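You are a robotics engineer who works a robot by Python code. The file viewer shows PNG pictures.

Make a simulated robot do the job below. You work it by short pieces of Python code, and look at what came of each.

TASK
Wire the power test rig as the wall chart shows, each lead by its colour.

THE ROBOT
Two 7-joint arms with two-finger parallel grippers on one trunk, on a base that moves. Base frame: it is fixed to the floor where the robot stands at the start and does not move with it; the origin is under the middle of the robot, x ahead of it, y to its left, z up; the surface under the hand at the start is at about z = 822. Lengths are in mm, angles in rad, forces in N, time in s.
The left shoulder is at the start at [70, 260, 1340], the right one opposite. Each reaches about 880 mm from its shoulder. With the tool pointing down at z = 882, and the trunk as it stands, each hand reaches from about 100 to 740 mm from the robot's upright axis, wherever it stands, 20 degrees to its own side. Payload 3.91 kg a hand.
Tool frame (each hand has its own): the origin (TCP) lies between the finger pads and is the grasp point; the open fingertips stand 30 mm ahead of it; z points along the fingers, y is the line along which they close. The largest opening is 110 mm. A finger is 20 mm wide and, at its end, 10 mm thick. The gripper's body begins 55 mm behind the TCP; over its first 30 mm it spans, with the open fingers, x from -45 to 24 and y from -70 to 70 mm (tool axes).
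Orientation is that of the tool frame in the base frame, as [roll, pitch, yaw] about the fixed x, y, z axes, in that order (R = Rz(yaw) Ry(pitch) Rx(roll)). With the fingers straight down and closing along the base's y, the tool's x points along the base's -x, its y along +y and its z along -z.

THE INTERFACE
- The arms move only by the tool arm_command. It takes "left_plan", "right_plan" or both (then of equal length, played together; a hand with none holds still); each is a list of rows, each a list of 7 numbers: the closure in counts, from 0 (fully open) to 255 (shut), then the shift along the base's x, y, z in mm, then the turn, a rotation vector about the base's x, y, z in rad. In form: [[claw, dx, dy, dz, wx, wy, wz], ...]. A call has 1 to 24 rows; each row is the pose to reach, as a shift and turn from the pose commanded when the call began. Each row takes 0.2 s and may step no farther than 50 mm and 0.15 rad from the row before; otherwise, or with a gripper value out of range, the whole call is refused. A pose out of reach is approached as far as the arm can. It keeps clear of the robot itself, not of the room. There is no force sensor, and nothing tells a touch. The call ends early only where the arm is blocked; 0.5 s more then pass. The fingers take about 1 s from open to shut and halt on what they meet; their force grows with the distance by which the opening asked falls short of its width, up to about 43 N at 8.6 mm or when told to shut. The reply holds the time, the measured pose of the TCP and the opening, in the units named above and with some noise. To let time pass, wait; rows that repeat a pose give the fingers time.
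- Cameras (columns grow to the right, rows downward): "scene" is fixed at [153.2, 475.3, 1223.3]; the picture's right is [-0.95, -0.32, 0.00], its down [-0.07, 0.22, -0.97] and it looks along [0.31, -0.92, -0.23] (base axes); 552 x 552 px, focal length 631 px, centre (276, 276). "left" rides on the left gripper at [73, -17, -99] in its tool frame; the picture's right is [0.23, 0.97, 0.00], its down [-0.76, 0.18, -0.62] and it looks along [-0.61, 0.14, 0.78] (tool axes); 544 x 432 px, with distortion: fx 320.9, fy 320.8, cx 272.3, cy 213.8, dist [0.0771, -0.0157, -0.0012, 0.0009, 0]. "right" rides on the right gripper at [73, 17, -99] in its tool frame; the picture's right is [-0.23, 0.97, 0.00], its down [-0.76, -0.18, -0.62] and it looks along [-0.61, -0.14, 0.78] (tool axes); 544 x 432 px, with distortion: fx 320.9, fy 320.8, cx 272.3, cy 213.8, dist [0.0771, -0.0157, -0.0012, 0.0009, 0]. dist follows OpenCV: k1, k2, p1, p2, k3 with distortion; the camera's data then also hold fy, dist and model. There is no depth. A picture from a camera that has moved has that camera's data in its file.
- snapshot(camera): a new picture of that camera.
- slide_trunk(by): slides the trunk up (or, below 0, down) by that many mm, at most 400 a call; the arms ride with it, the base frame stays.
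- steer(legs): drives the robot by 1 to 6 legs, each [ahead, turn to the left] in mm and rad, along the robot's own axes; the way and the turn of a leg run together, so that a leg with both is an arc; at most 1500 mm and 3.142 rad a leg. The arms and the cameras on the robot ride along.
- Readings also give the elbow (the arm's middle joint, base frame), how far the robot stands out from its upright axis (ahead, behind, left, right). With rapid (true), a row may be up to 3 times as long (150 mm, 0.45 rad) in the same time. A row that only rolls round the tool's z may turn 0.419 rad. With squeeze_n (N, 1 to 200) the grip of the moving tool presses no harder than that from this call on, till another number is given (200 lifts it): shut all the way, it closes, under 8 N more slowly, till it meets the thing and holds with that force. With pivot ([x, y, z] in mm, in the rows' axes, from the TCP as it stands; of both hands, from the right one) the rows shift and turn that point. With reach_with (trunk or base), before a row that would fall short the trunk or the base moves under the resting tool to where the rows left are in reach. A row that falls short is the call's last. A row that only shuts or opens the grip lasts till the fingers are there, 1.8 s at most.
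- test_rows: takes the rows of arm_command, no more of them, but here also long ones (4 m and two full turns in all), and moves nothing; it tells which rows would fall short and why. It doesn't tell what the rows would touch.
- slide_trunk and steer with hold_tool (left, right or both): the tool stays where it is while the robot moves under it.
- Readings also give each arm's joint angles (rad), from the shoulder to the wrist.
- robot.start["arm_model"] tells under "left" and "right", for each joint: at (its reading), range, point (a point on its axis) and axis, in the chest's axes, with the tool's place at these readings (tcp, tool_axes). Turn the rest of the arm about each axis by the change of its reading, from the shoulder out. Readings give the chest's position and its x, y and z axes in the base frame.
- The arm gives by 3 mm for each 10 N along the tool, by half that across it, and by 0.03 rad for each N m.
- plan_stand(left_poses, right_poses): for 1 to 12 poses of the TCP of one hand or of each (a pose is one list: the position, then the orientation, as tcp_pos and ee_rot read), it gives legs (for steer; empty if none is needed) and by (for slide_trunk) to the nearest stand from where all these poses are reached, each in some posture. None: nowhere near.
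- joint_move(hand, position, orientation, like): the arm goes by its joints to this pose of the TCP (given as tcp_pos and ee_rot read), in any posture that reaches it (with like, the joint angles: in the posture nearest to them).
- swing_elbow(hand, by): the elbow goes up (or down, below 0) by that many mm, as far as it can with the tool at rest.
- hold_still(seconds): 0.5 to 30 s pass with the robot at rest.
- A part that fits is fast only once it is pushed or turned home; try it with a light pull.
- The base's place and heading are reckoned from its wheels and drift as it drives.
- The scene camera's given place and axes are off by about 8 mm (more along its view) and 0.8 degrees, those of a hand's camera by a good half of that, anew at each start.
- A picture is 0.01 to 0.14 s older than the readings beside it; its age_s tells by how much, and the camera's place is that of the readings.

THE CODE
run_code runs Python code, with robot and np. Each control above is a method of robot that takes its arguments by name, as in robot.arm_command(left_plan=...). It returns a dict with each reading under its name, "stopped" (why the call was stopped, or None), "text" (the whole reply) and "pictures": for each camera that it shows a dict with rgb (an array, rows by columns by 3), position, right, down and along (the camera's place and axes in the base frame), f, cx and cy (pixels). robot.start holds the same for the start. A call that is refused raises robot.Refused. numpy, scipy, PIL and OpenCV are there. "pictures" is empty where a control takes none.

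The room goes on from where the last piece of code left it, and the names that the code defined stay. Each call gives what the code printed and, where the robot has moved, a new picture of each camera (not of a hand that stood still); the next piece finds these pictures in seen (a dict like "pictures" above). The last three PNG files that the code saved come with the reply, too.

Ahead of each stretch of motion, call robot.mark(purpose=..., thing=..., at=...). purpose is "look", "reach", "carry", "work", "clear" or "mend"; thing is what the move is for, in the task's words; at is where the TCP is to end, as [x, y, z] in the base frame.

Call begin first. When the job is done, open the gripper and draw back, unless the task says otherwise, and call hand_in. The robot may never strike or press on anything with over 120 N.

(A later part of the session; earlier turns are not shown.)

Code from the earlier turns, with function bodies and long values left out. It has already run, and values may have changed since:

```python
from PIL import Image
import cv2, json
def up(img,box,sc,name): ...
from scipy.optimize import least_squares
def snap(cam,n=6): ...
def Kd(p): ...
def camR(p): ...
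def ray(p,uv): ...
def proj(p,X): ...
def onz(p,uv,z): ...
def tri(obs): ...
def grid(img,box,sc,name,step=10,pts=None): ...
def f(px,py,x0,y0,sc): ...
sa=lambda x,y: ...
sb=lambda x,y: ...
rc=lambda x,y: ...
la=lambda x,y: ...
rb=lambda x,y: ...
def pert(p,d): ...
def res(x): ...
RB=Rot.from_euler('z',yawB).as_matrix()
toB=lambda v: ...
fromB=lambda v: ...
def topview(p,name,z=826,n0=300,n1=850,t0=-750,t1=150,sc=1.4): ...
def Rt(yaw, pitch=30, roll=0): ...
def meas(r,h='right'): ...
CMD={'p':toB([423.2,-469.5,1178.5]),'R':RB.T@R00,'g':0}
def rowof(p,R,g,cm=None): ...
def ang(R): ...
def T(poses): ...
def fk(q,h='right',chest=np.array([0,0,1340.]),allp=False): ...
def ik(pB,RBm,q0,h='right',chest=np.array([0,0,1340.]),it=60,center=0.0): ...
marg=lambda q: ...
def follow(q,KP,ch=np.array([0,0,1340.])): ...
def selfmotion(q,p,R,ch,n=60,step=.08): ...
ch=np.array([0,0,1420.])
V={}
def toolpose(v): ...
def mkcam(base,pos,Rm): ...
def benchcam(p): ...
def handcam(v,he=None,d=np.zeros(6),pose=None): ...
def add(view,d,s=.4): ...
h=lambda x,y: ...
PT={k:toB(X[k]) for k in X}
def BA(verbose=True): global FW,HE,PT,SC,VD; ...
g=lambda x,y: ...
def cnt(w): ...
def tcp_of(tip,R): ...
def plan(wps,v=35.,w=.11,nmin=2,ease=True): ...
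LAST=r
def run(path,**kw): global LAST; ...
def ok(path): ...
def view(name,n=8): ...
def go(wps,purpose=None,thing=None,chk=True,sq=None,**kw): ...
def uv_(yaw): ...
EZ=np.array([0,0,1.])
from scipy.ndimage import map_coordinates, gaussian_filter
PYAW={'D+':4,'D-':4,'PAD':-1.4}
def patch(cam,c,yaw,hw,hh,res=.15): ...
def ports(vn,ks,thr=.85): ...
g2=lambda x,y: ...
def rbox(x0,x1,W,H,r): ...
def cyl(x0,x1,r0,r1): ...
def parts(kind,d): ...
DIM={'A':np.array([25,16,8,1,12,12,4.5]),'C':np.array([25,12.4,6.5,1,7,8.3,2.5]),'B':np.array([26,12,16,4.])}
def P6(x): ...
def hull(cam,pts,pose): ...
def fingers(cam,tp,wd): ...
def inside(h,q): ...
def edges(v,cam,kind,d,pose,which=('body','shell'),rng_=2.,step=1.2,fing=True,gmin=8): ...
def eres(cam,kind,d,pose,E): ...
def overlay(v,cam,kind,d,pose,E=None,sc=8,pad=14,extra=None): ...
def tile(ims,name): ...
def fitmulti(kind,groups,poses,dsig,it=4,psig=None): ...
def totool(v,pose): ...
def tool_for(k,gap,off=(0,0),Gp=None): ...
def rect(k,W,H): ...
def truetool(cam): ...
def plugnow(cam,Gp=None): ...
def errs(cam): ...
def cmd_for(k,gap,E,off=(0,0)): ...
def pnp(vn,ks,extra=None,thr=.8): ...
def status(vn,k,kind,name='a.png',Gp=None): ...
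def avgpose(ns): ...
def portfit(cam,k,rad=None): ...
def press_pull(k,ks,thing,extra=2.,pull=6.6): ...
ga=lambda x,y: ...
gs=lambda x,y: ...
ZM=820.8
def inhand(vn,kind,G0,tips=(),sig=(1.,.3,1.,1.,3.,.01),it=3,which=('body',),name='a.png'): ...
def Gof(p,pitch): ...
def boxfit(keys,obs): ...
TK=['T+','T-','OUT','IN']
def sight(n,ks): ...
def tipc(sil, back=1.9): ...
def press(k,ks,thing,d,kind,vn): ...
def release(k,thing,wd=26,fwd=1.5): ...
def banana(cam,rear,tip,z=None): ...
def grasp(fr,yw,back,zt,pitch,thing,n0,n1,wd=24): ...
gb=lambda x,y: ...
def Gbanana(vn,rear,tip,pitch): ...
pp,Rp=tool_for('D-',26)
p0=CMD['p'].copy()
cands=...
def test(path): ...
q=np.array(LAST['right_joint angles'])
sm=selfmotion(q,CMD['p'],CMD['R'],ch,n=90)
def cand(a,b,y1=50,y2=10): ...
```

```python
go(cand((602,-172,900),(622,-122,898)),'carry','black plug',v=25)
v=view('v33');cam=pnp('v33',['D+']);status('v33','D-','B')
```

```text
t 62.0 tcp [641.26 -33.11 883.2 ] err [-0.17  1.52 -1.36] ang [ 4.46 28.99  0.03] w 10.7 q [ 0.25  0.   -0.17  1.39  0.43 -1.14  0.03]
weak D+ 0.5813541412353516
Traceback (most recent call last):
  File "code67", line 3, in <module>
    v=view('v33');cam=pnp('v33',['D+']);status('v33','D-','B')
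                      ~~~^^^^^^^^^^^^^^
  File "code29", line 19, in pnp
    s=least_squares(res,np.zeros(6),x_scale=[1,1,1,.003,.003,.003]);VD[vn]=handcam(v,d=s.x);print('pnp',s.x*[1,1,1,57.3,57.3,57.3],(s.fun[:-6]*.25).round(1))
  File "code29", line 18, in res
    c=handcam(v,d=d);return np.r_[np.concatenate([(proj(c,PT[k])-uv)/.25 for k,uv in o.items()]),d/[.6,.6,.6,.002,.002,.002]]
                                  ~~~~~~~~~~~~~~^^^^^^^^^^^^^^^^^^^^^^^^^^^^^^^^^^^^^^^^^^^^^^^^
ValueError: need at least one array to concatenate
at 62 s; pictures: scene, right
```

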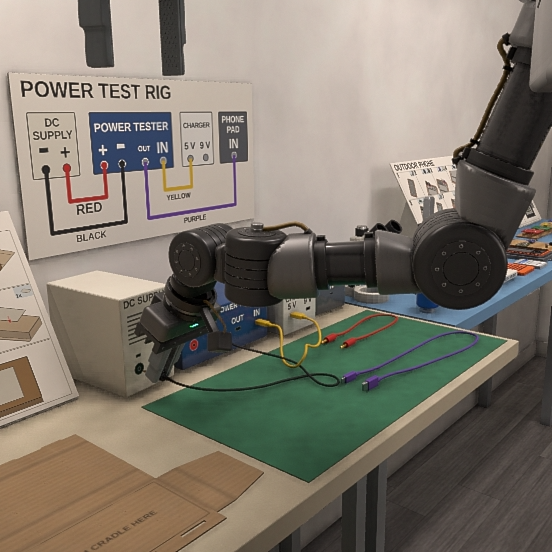

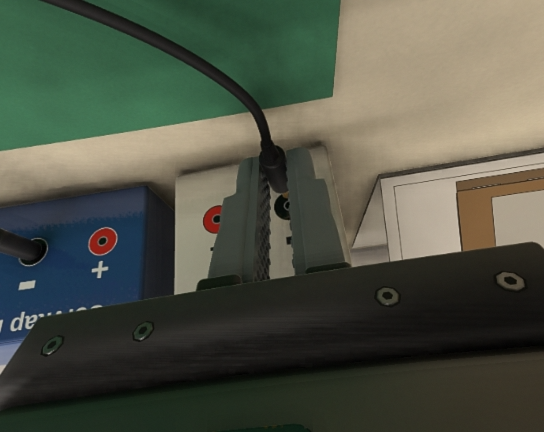

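```python
def ringfit(vn,k,rad=None,cam=None,mask=True,held=None):
    v=V[vn];cam=cam or handcam(v);u,w=uv_(PYAW[k]);im=v['rgb'].astype(np.float32)
    tp=truetool(cam);FH=fingers(cam,tp,v['rd']['right_gripper_width']-1.5) if mask else []
    if held: FH+=[hull(cam,x,plugnow(cam)) for x in parts(held,DIM[held]).values()]
    c=np.zeros(2);r0=rad or 8.8
    for it,rg in enumerate((3,1.5,1)):
        Q=[]
        for a in np.linspace(0,2*np.pi,72,endpoint=False):
            d=np.array([np.cos(a),np.sin(a)]);rr=r0+np.arange(-rg-.4,rg+.41,.05);P2=c+rr[:,None]*d
            uv=proj(cam,PT[k]+np.outer(P2[:,0],w)+np.outer(P2[:,1],EZ));m=uv[len(uv)//2]
            if any(inside(F,m)>-2.5 for F in FH) or not(2<m[0]<541):continue
            pr=np.stack([map_coordinates(im[...,j],[uv[:,1],uv[:,0]],order=3,prefilter=False) for j in range(3)],1)[:,1:].sum(1)
            gr=pr[16:]-pr[:-16];j=gr.argmax()
            if 0<j<len(gr)-1 and gr[j]>20:Q.append(P2[j+8])
        Q=np.array(Q)
        s=least_squares(lambda x:np.r_[np.linalg.norm(Q-x[:2],axis=1)-(rad or x[2]),(x[2]-r0)*1e-3],np.r_[c,r0],loss='soft_l1',f_scale=.1);c=s.x[:2];r0=rad or s.x[2]
    print(vn,k,'n',len(Q),'c',c,'r',round(r0,2),'rms',np.sqrt(np.mean(s.fun**2)).round(2))
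    return proj(cam,PT[k]+c[0]*w+c[1]*EZ),r0
RD={'D+':ringfit('v1','D+',mask=False)[1],'D-':ringfit('v2','D-',mask=False)[1]}
def corner(vn,uv0,hw=7):
    g_=V[vn]['rgb'][...,0].astype(np.float32)
    return cv2.cornerSubPix(g_,np.array([[uv0]],np.float32),(hw,hw),(1,1),(3,40,.01))[0,0].astype(float)
cam=handcam(v);cm=corner('v33',proj(cam,PT['matFL']));print(cm,proj(cam,PT['matFL']))
ex={k:ringfit('v33',k,RD[k],held='B')[0] for k in RD};ex['matFL']=cm
cam=pnp('v33',[],extra=ex);status('v33','D-','B')
S=snap('scene',8);pn=plugnow(cam);grid(S['rgb'],(115,345,185,400),14,'c.png',10,[proj(SC,pn[0]+16.2*pn[1][:,0]),proj(SC,PT['D-'])])
```

```text
v1 D+ n 72 c [0.15 0.37] r 9.04 rms 0.08
v2 D- n 72 c [-0.26  0.34] r 8.92 rms 0.08
[332.28  95.81] [330.63  94.27]
v33 D+ n 41 c [1.   0.86] r 9.04 rms 0.06
v33 D- n 15 c [0.73 0.77] r 8.92 rms 0.04
pnp [-0.64 -0.72 -0.49 -0.02  0.02 -0.02] [-0.1 -0.1  0.1  0.1 -0.  -0.1]
tool err [-0.45  0.14 -1.25] tip-port [-10.15   0.06  -1.1 ] gap 26.35 plug ypr [-0.16  0.2   0.01]
at 62 s; pictures: a.png, c.png
```

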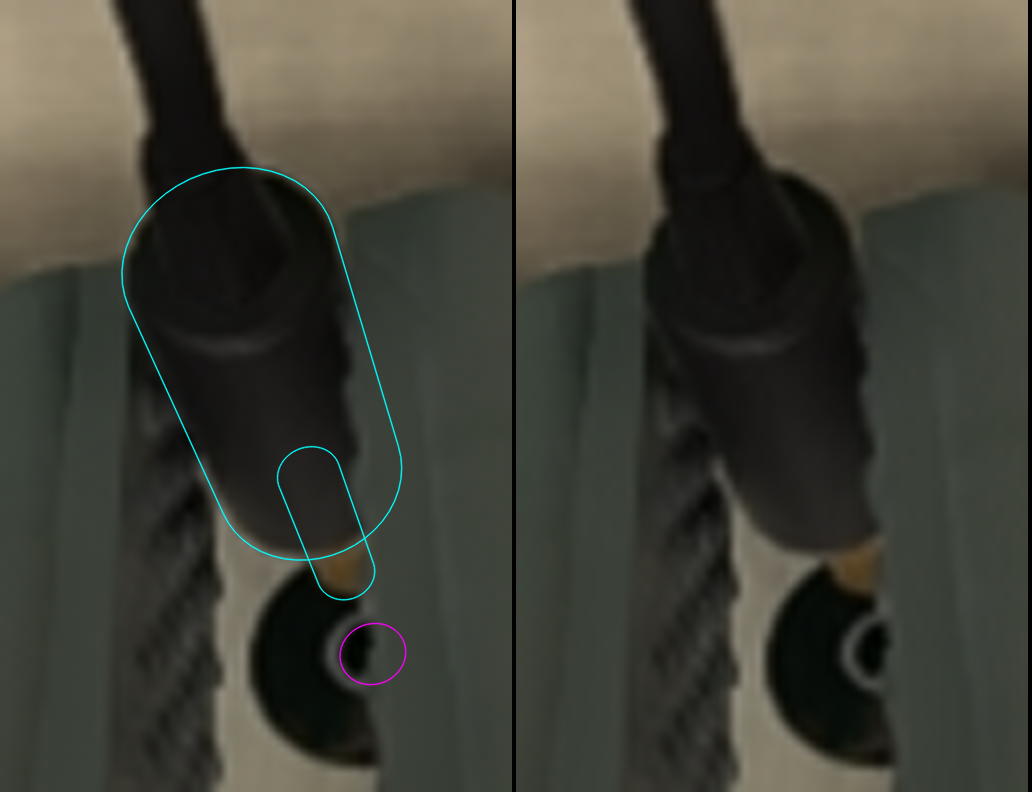

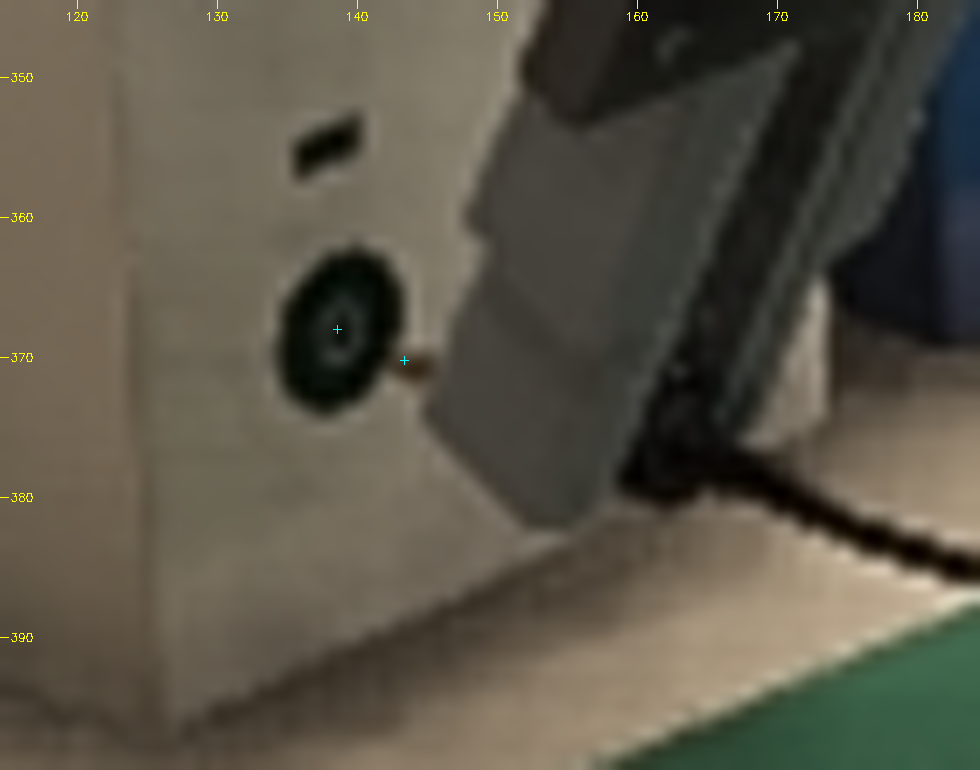

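```python
def pnpD(vn,ks=('D+','D-'),mat=True):
    cam=handcam(V[vn]);ex={k:ringfit(vn,k,RD[k],held='B')[0] for k in ks}
    if mat: ex['matFL']=corner(vn,proj(cam,PT['matFL']))
    return pnp(vn,[],extra=ex)
E=errs(VD['v33']);E=(E[0]*[1,1,.8],np.eye(3))
pp,Rp=cmd_for('D-',18.3,E,off=(0,.2))
go([(pp,Rp,0)],'carry','black plug',v=4)
v=view('v34');cam=pnpD('v34');status('v34','D-','B')
```

```text
t 63.3 tcp [648.57 -33.72 884.6 ] err [-0.99  0.45 -1.16] ang [ 4.46 28.99  0.03] w 10.7 q [ 0.27  0.   -0.16  1.36  0.42 -1.13  0.03]
v34 D+ n 51 c [1.52 1.14] r 9.04 rms 0.15
v34 D- n 7 c [1.14 0.79] r 8.92 rms 0.0
pnp [-0.89 -1.11 -0.47  0.01  0.03 -0.05] [-0.2 -0.2  0.1  0.3 -0.  -0.1]
tool err [-1.19 -0.08 -1.28] tip-port [-2.78 -0.3   0.05] gap 18.98 plug ypr [-0.18  0.17 -0.02]
at 63 s; pictures: scene, right, a.png
```

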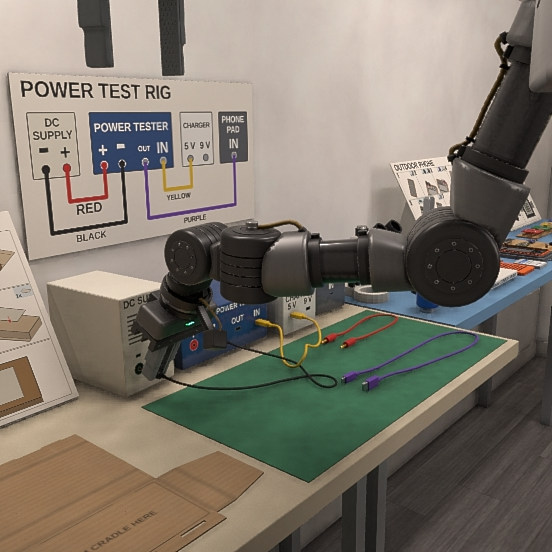

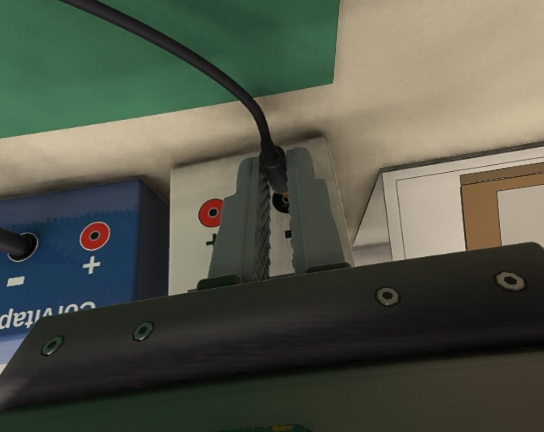

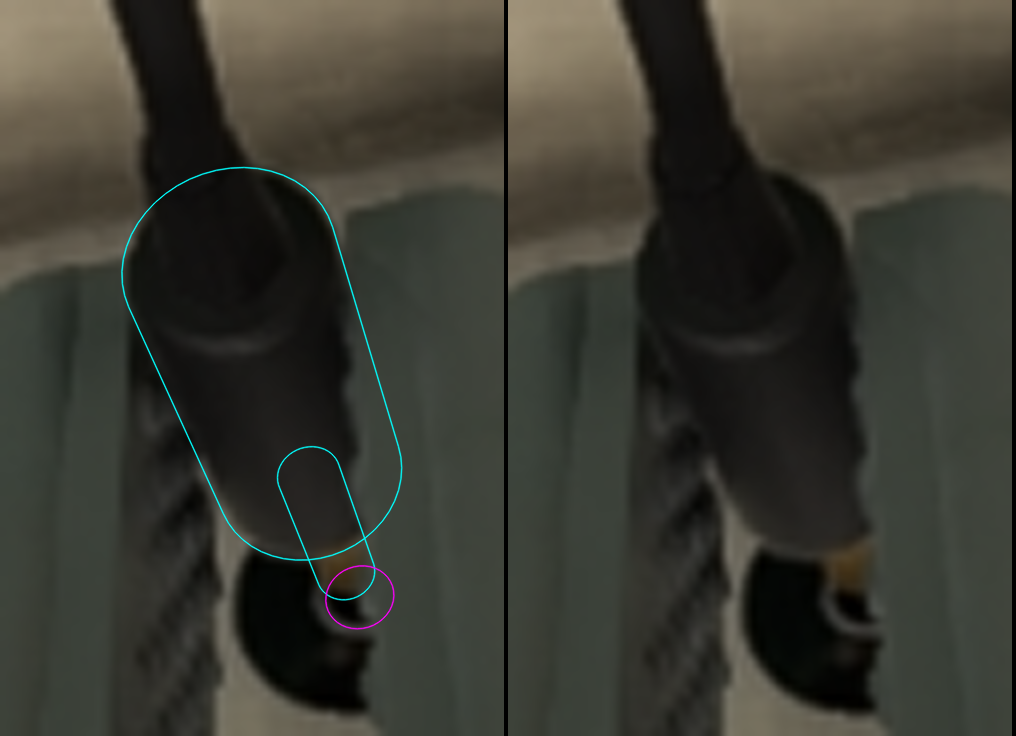

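```python
u,w=uv_(PYAW['D-'])
go([(CMD['p']+u*9.5+w*.25+EZ*.15,CMD['R'],0)],'work','black plug',v=3)
v=view('v35',6);cam=pnpD('v35',('D+',));status('v35','D-','B')
```

```text
t 64.6 tcp [658.71 -31.94 885.6 ] err [-0.29  1.22 -0.31] ang [ 4.43 28.82 -0.03] w 10.7 q [ 0.29 -0.01 -0.15  1.33  0.41 -1.13  0.03]
v35 D+ n 72 c [1.25 0.7 ] r 9.04 rms 0.12
pnp [-0.9  -0.88 -0.27 -0.06  0.02  0.  ] [-0.1  0.1 -0.  -0.1]
tool err [-0.99 -0.02 -1.05] tip-port [ 6.84 -0.06  0.29] gap 9.36 plug ypr [-0.21 -0.02 -0.09]
at 65 s; pictures: scene, right, a.png
```

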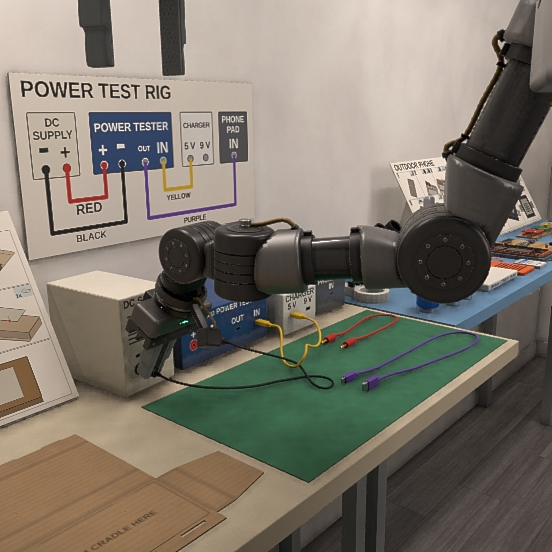

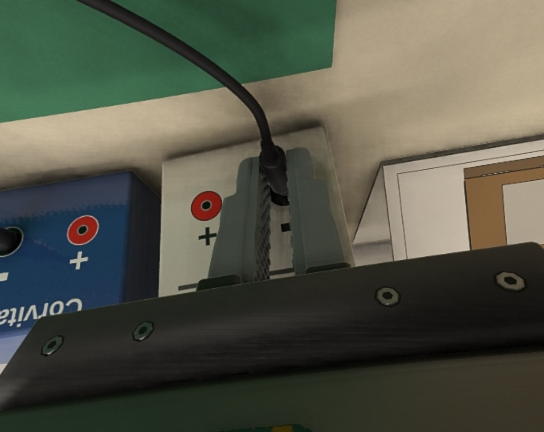

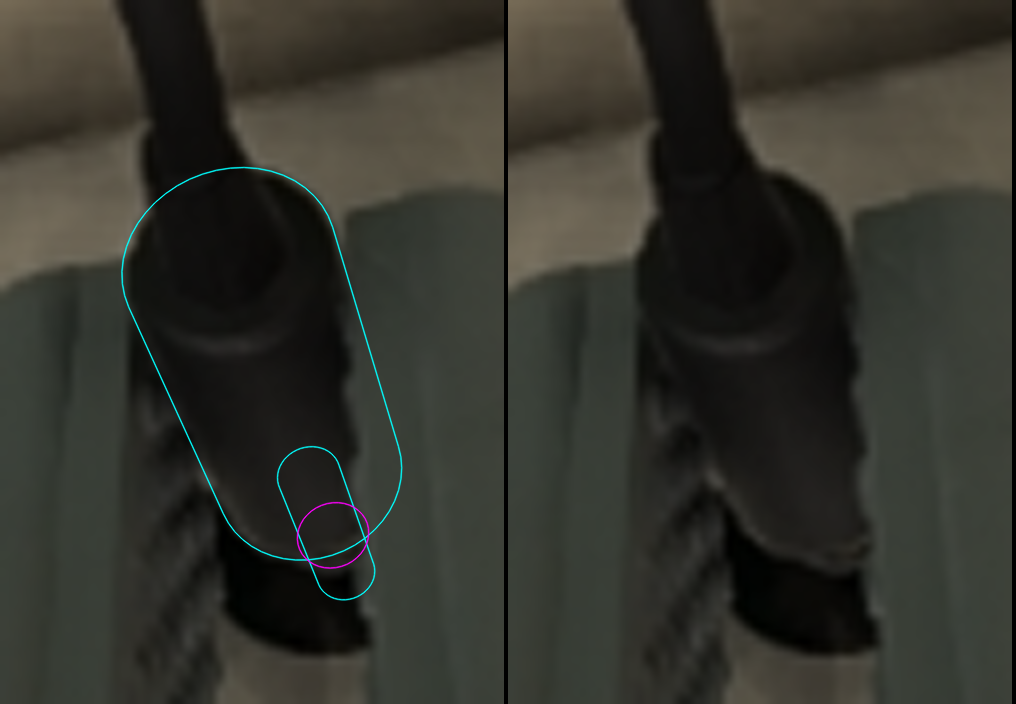

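```python
go([(CMD['p']+u*15,CMD['R'],0)],'work','black plug',v=3)
v=view('v36',6);cam=pnpD('v36',('D+',),mat=False);status('v36','D-','B');print(portfit(cam,'D+'),corner('v36',proj(cam,PT['matFL'])),proj(cam,PT['matFL']))
```

```text
t 66.0 tcp [666.89 -32.84 886.4 ] err [-7.07 -0.9   0.49] ang [ 4.52 28.42  0.03] w 10.7 q [ 0.33 -0.01 -0.13  1.28  0.38 -1.12  0.04]
v36 D+ n 72 c [0.13 1.04] r 9.04 rms 0.07
pnp [-0.4   0.01 -0.74  0.02  0.02 -0.01] [-0.  -0.1]
tool err [-7.3  -0.69 -0.6 ] tip-port [15.28 -0.13  0.36] gap 0.92 plug ypr [-0.17 -0.51  0.06]
(array([199.67, 198.81]), array([0.01, 0.01]), np.float64(0.9688727855682373)) [330.23  50.89] [330.37  50.34]
at 66 s; pictures: scene, right, a.png
```

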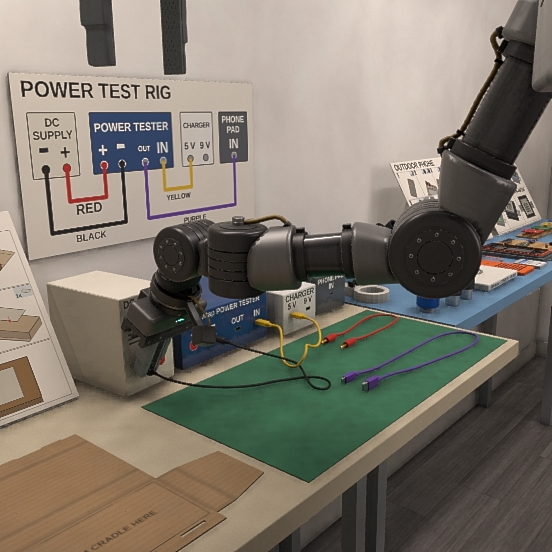

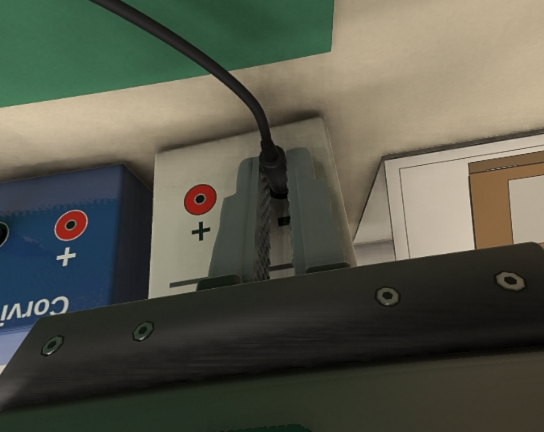

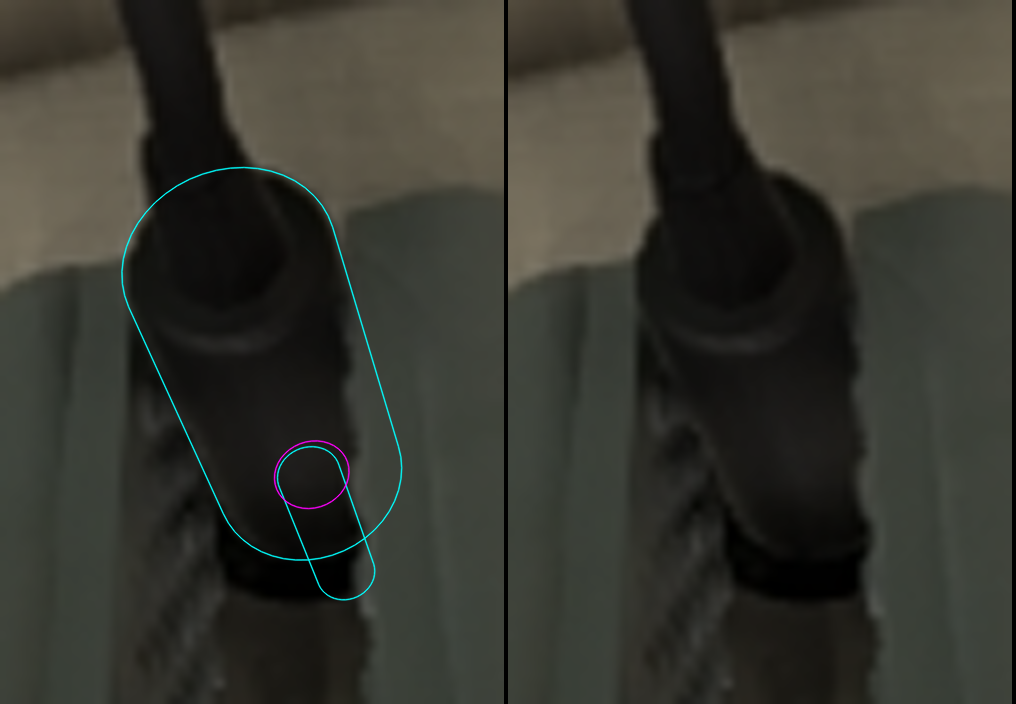

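```python
go([(CMD['p']+u*2.5,CMD['R'],0)],'work','black plug',v=2.5,nmin=1)
v=view('v37',6);cam=pnpD('v37',('D+',),mat=False);status('v37','D-','B');print(portfit(cam,'D+'),corner('v37',proj(cam,PT['matFL'])),proj(cam,PT['D+']-u)-proj(cam,PT['D+']))
```

```text
t 66.5 tcp [666.99 -32.81 886.5 ] err [-9.46 -1.06  0.59] ang [ 4.52 28.07  0.02] w 10.7 q [ 0.33 -0.01 -0.12  1.27  0.38 -1.12  0.04]
v37 D+ n 72 c [0.36 0.84] r 9.04 rms 0.1
pnp [-0.37 -0.2  -0.56  0.01  0.02 -0.01] [-0.  -0.1]
tool err [-9.17 -1.02 -0.82] tip-port [15.78 -0.3  -0.02] gap 0.42 plug ypr [-0.11 -0.74 -0.03]
(array([199.59, 198.74]), array([0.02, 0.01]), np.float64(0.9699821472167969)) [330.12  51.2 ] [-0.78 -0.81]
at 66 s; pictures: scene, a.png
```

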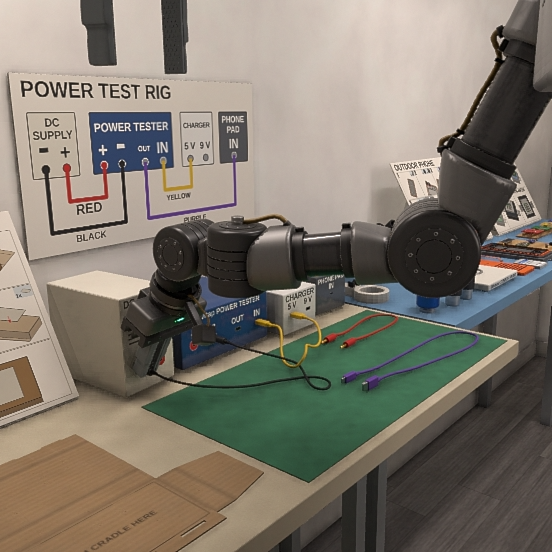

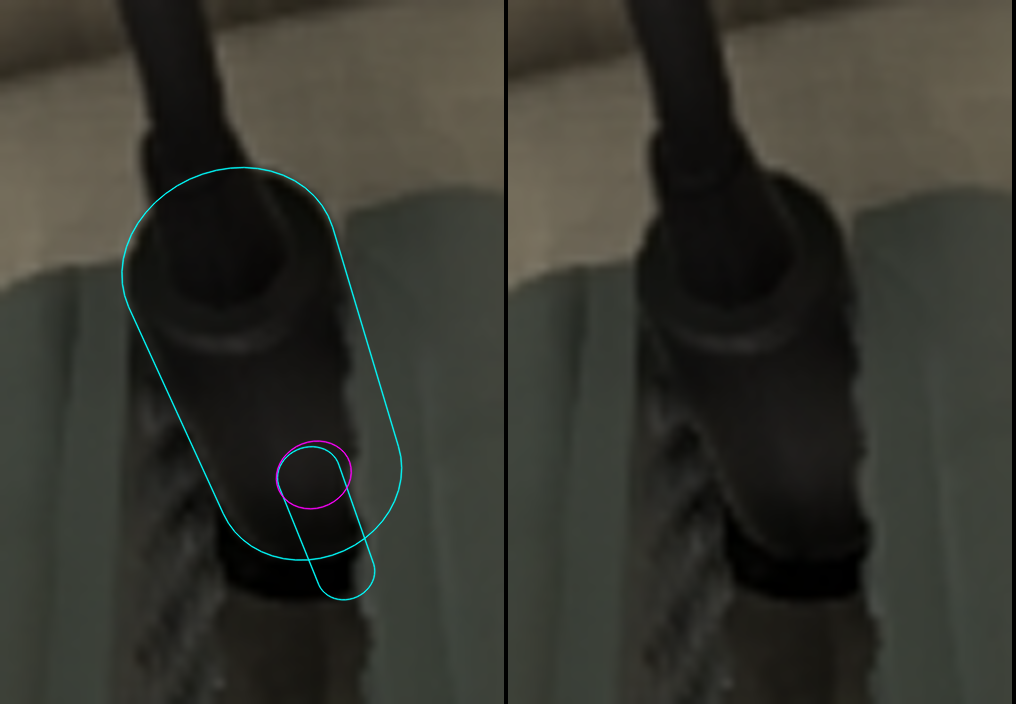

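```python
go([(CMD['p']-u*10.2,CMD['R'],0)],'work','black plug',v=4,nmin=2)
v=view('v38',6);cam=pnpD('v38',('D+',),mat=False);status('v38','D-','B');print(portfit(cam,'D+'),corner('v38',proj(cam,PT['matFL'])))
S=snap('scene',8);grid(S['rgb'],(250,295,410,405),7,'b.png',10)
topview(mkcam(S,fromB(SC['position']),RB@camR(SC)),'c.png',z=826,n0=400,n1=700,t0=-600,t1=-100,sc=2.5);
```

```text
t 67.3 tcp [666.67 -32.82 886.1 ] err [ 0.39 -0.26  0.19] ang [ 4.52 28.82  0.03] w 10.7 q [ 0.31 -0.01 -0.13  1.3   0.39 -1.12  0.04]
v38 D+ n 72 c [0.87 0.84] r 9.04 rms 0.1
pnp [-0.47 -0.63 -0.5   0.    0.02 -0.02] [-0.1 -0. ]
tool err [ 0.39 -0.08 -1.12] tip-port [15.51 -0.14  0.21] gap 0.69 plug ypr [-0.15 -0.03  0.02]
(array([199.55, 199.02]), array([0.04, 0.  ]), np.float64(0.9702237844467163)) [330.26  51.25]
at 67 s; pictures: scene, left, a.png, b.png, c.png
```

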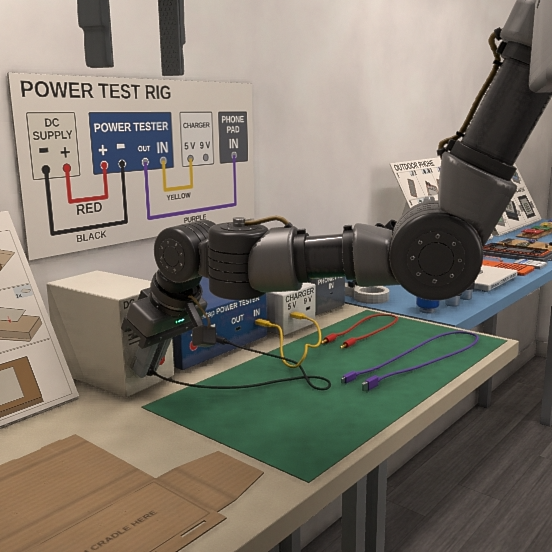

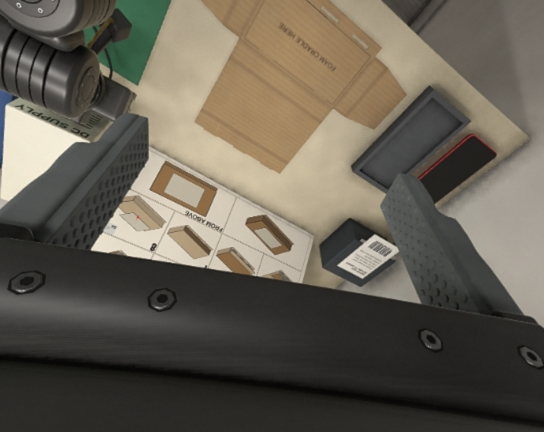

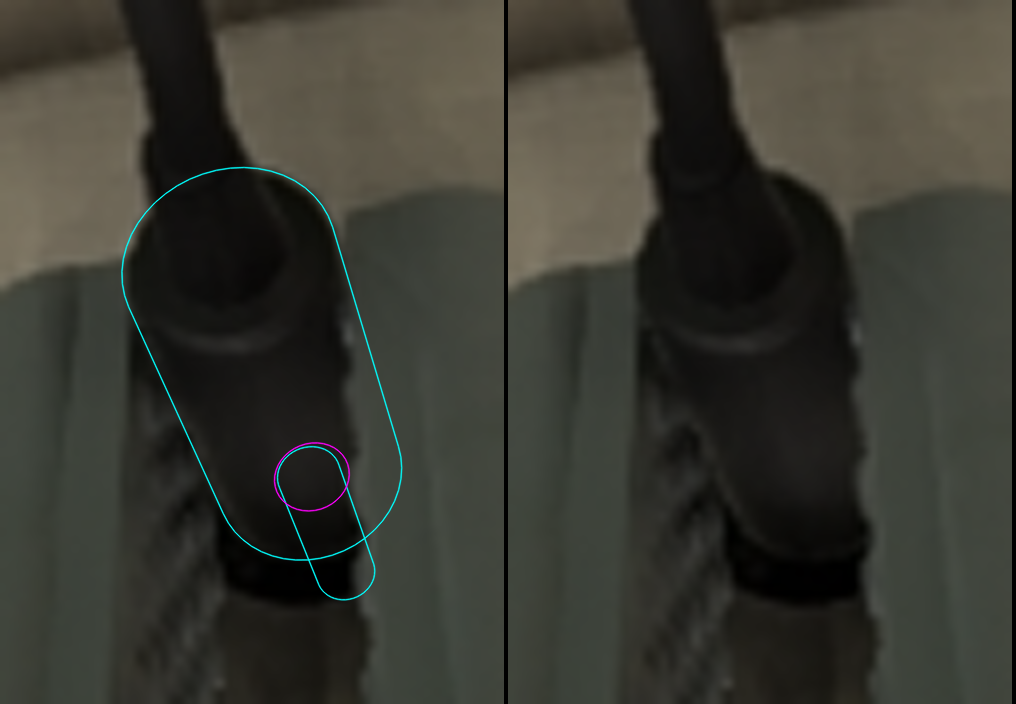

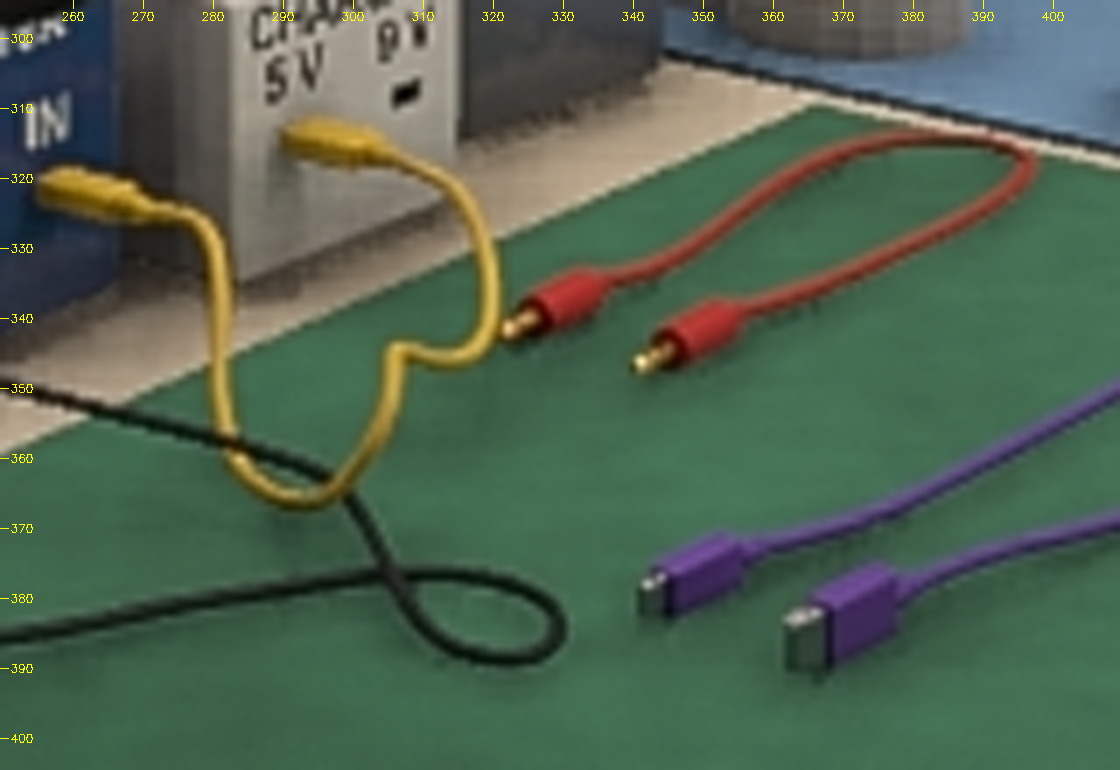

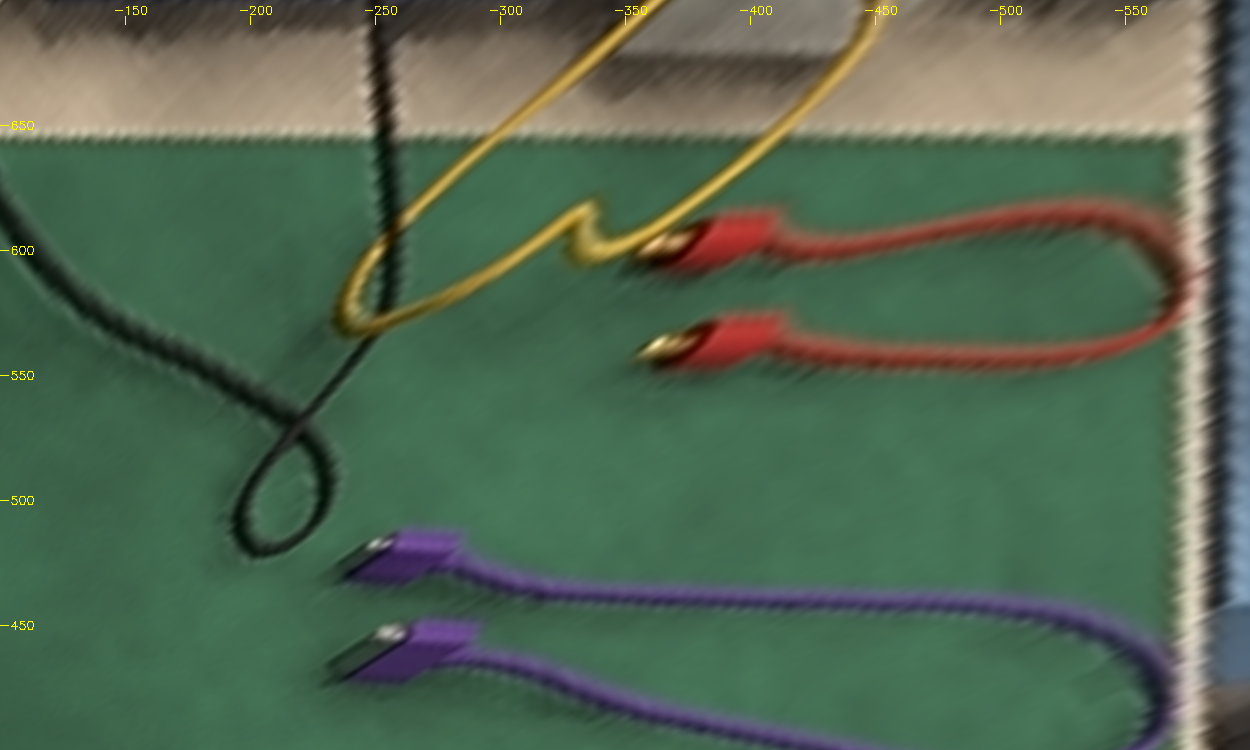

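```python
p0=CMD['p'].copy();R0_=CMD['R'].copy()
Rb=Rt(90,20);cb=np.array([600,-384,ZM])
wps=[(p0+[-16,-1,26],R0_,26),(np.array([605,-130,935.]),Rt(15,26),26),(np.array([590,-320,940.]),Rt(60,22),26),(tcp_of(cb+EZ*62+[-2,-14,0],Rb),Rt(86,20),26),(tcp_of(cb+EZ*34+[0,-10,0],Rb),Rb,26)]
print(test(plan(wps,v=35)))
print(test(plan(wps+[(tcp_of(cb+EZ*5,Rb),Rb,26)],v=35)))
```

```text
(18, 'every row is in reach')
(19, 'every row is in reach')
at 67 s; pictures: scene
```

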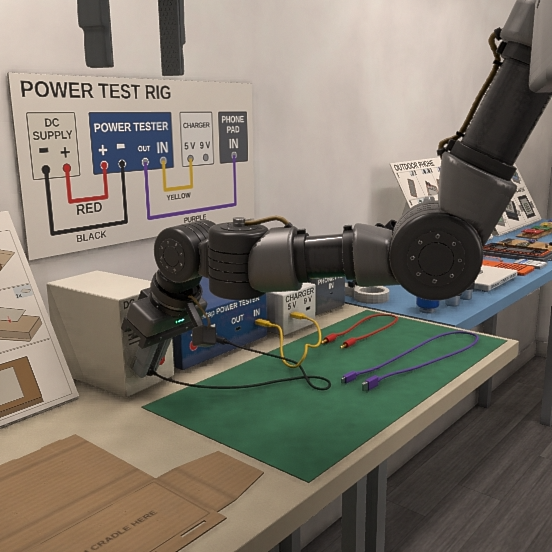

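```python
release('D-','black plug',fwd=1.2)
go(wps,'reach','red plug',v=35)
v=view('v39');cam=handcam(v)
grid(v['rgb'],(200,40,400,200),6,'a.png',10,[proj(cam,[600,-355,ZM+5.9]),proj(cam,[600,-396.5,ZM+5.9])])
```

```text
t 68.0 tcp [667.48 -31.87 884.  ] err [-0.    0.6  -1.91] ang [ 4.55 28.82  0.08] w 25.4 q [ 0.32 -0.01 -0.13  1.29  0.38 -1.11  0.04]
t 73.6 tcp [ 601.3  -404.24  882.8 ] err [ 1.3   0.02 -0.19] ang [89.95 20.11 -0.14] w 25.4 q [ 0.58  1.03 -0.93  0.83 -1.08  0.2  -0.03]
at 74 s; pictures: scene, right, a.png
```

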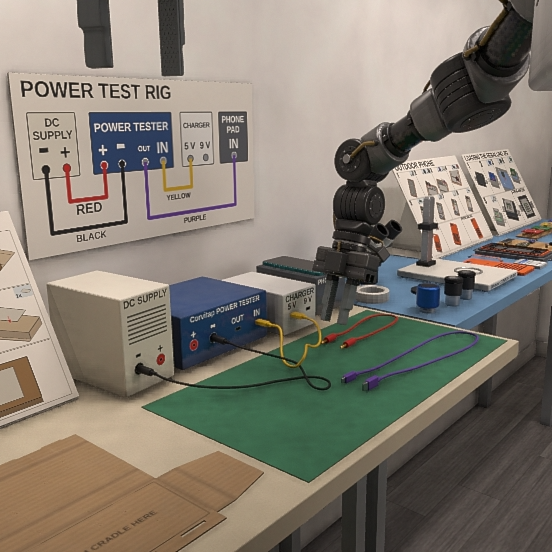

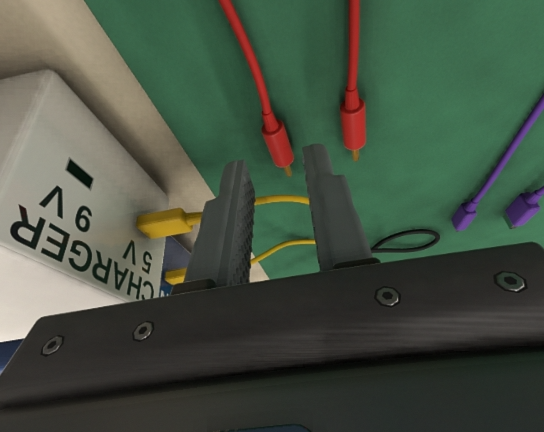

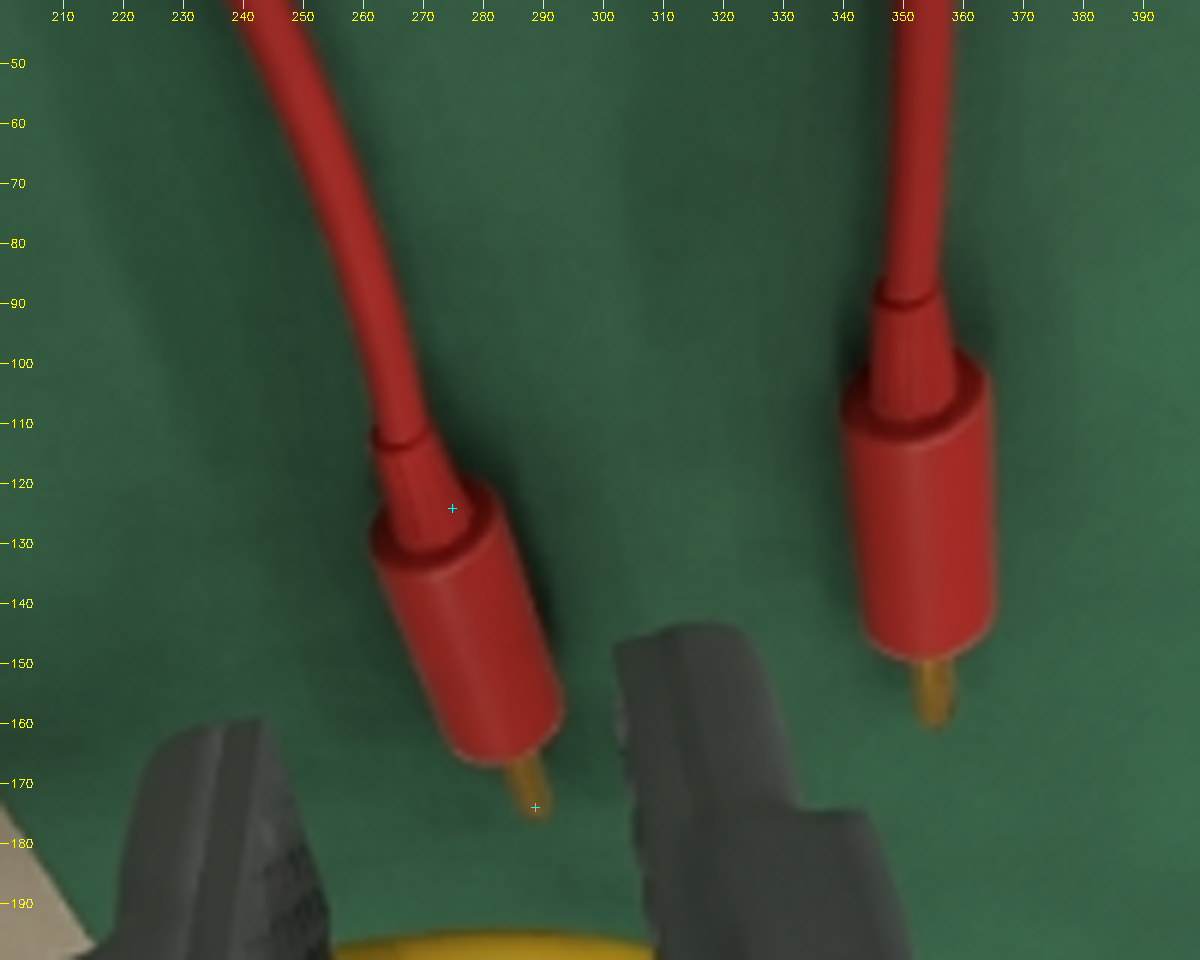

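```python
gq=lambda x,y:f(x,y,200,40,6)
fr,yw=banana(cam,gq(435,524),tipc(gq(537,821),1.6))
def grasp(fr,yw,back,zt,pitch,thing,n0,n1,wd=24,lead=0):
    u,w=uv_(yw);Rg=Rt(yw,pitch);c=np.r_[fr[:2],ZM]-back*u
    go([(tcp_of(c+EZ*(zt+9)-u*lead,Rg),Rg,wd+1.5),(tcp_of(c+EZ*zt,Rg),Rg,wd+1.5)],'reach',thing,v=8)
    view(n0,4)
    run([(CMD['p'],CMD['R'],255)])
    view(n1,6);avgpose([n0,n1])
    Image.fromarray(np.hstack([cv2.resize(V[n]['rgb'][120:220,235:315],None,fx=8,fy=8,interpolation=cv2.INTER_CUBIC) for n in(n0,n1)])).save('b.png')
grasp(fr+[-1,0,0],yw,13.5,4.8,20,'red plug','v40','v41',wd=24.5,lead=2)
```

```text
len 41.0 yaw 92.2 front [ 600.85 -370.29  826.7 ]
t 74.9 tcp [ 600.89 -393.47  853.  ] err [ 0.14  0.57 -0.79] ang [92.11 19.82  0.14] w 25.4 q [ 0.64  0.94 -1.02  0.66 -1.06  0.24 -0.13]
t 75.7 tcp [ 601.37 -393.6   852.9 ] err [ 0.62  0.43 -0.89] ang [92.07 19.94  0.03] w 10.2 q [ 0.64  0.94 -1.02  0.65 -1.06  0.25 -0.13]
[array([ 1.54, -0.18, -1.07]), array([ 2.01, -0.32, -1.09])]
at 76 s; pictures: scene, right, b.png
```

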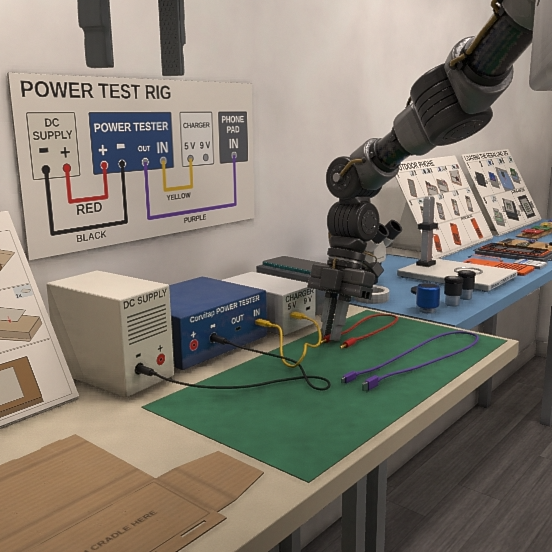

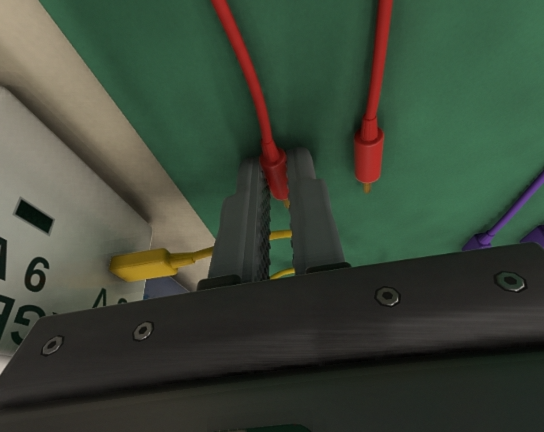

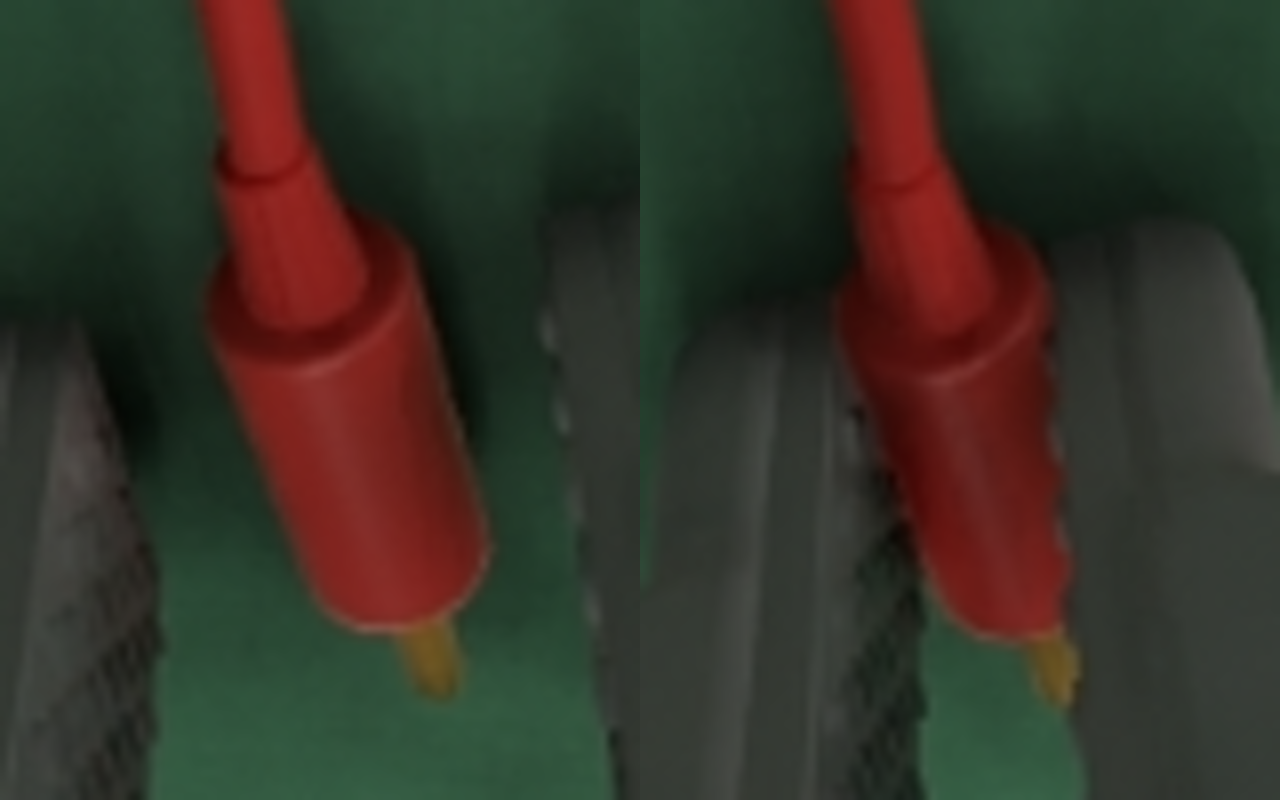

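```python
G=Gbanana('v41',gb(944,294),tipc(gb(1063,709),1.7),20)
boxfit(TK,{n:sight(n,['T+']) for n in('v33','v34','v35','v36','v38')}|{'pp2':sight('pp2',['T+','OUT'])})
print({k:(PT[k].round(1),round(PYAW[k],2)) for k in TK})
pp,Rp=tool_for('T+',26);p0=CMD['p'].copy()
wps=[(p0+[0,-12,32],CMD['R'],0),(np.array([598,-370,922.]),Rt(80,20),0),(np.array([605,-250,922.]),Rt(35,20),0),(pp+[-22,-14,10],Rt(4,20),0),(pp,Rp,0)]
go(wps,'carry','red plug',v=25)
v=view('v42');cam=handcam(v)
grid(v['rgb'],(100,100,420,290),4,'b.png',20,[proj(cam,PT[k]) for k in('T+','T-','OUT','D+')])
```

```text
len 41.2 G [-12.75  -0.16  32.27] dir [-0.94 -0.02  0.34]
box shift [ 1.63  0.72 -0.26] cost 34.8
{'T+': (array([ 703.5, -148.9,  858.6]), np.float64(0.4)), 'T-': (array([ 703.9, -193. ,  858.5]), np.float64(0.4)), 'OUT': (array([ 704.4, -252.9,  858.6]), np.float64(0.4)), 'IN': (array([ 704.9, -302.7,  858.7]), np.float64(0.4))}
t 79.6 tcp [ 654.01 -148.91  883.6 ] err [-0.49  0.14 -0.98] ang [ 0.62 19.88  0.19] w 10.2 q [ 0.51  0.62 -0.64  1.32 -0.95 -0.93  1.8 ]
at 80 s; pictures: scene, right, b.png
```

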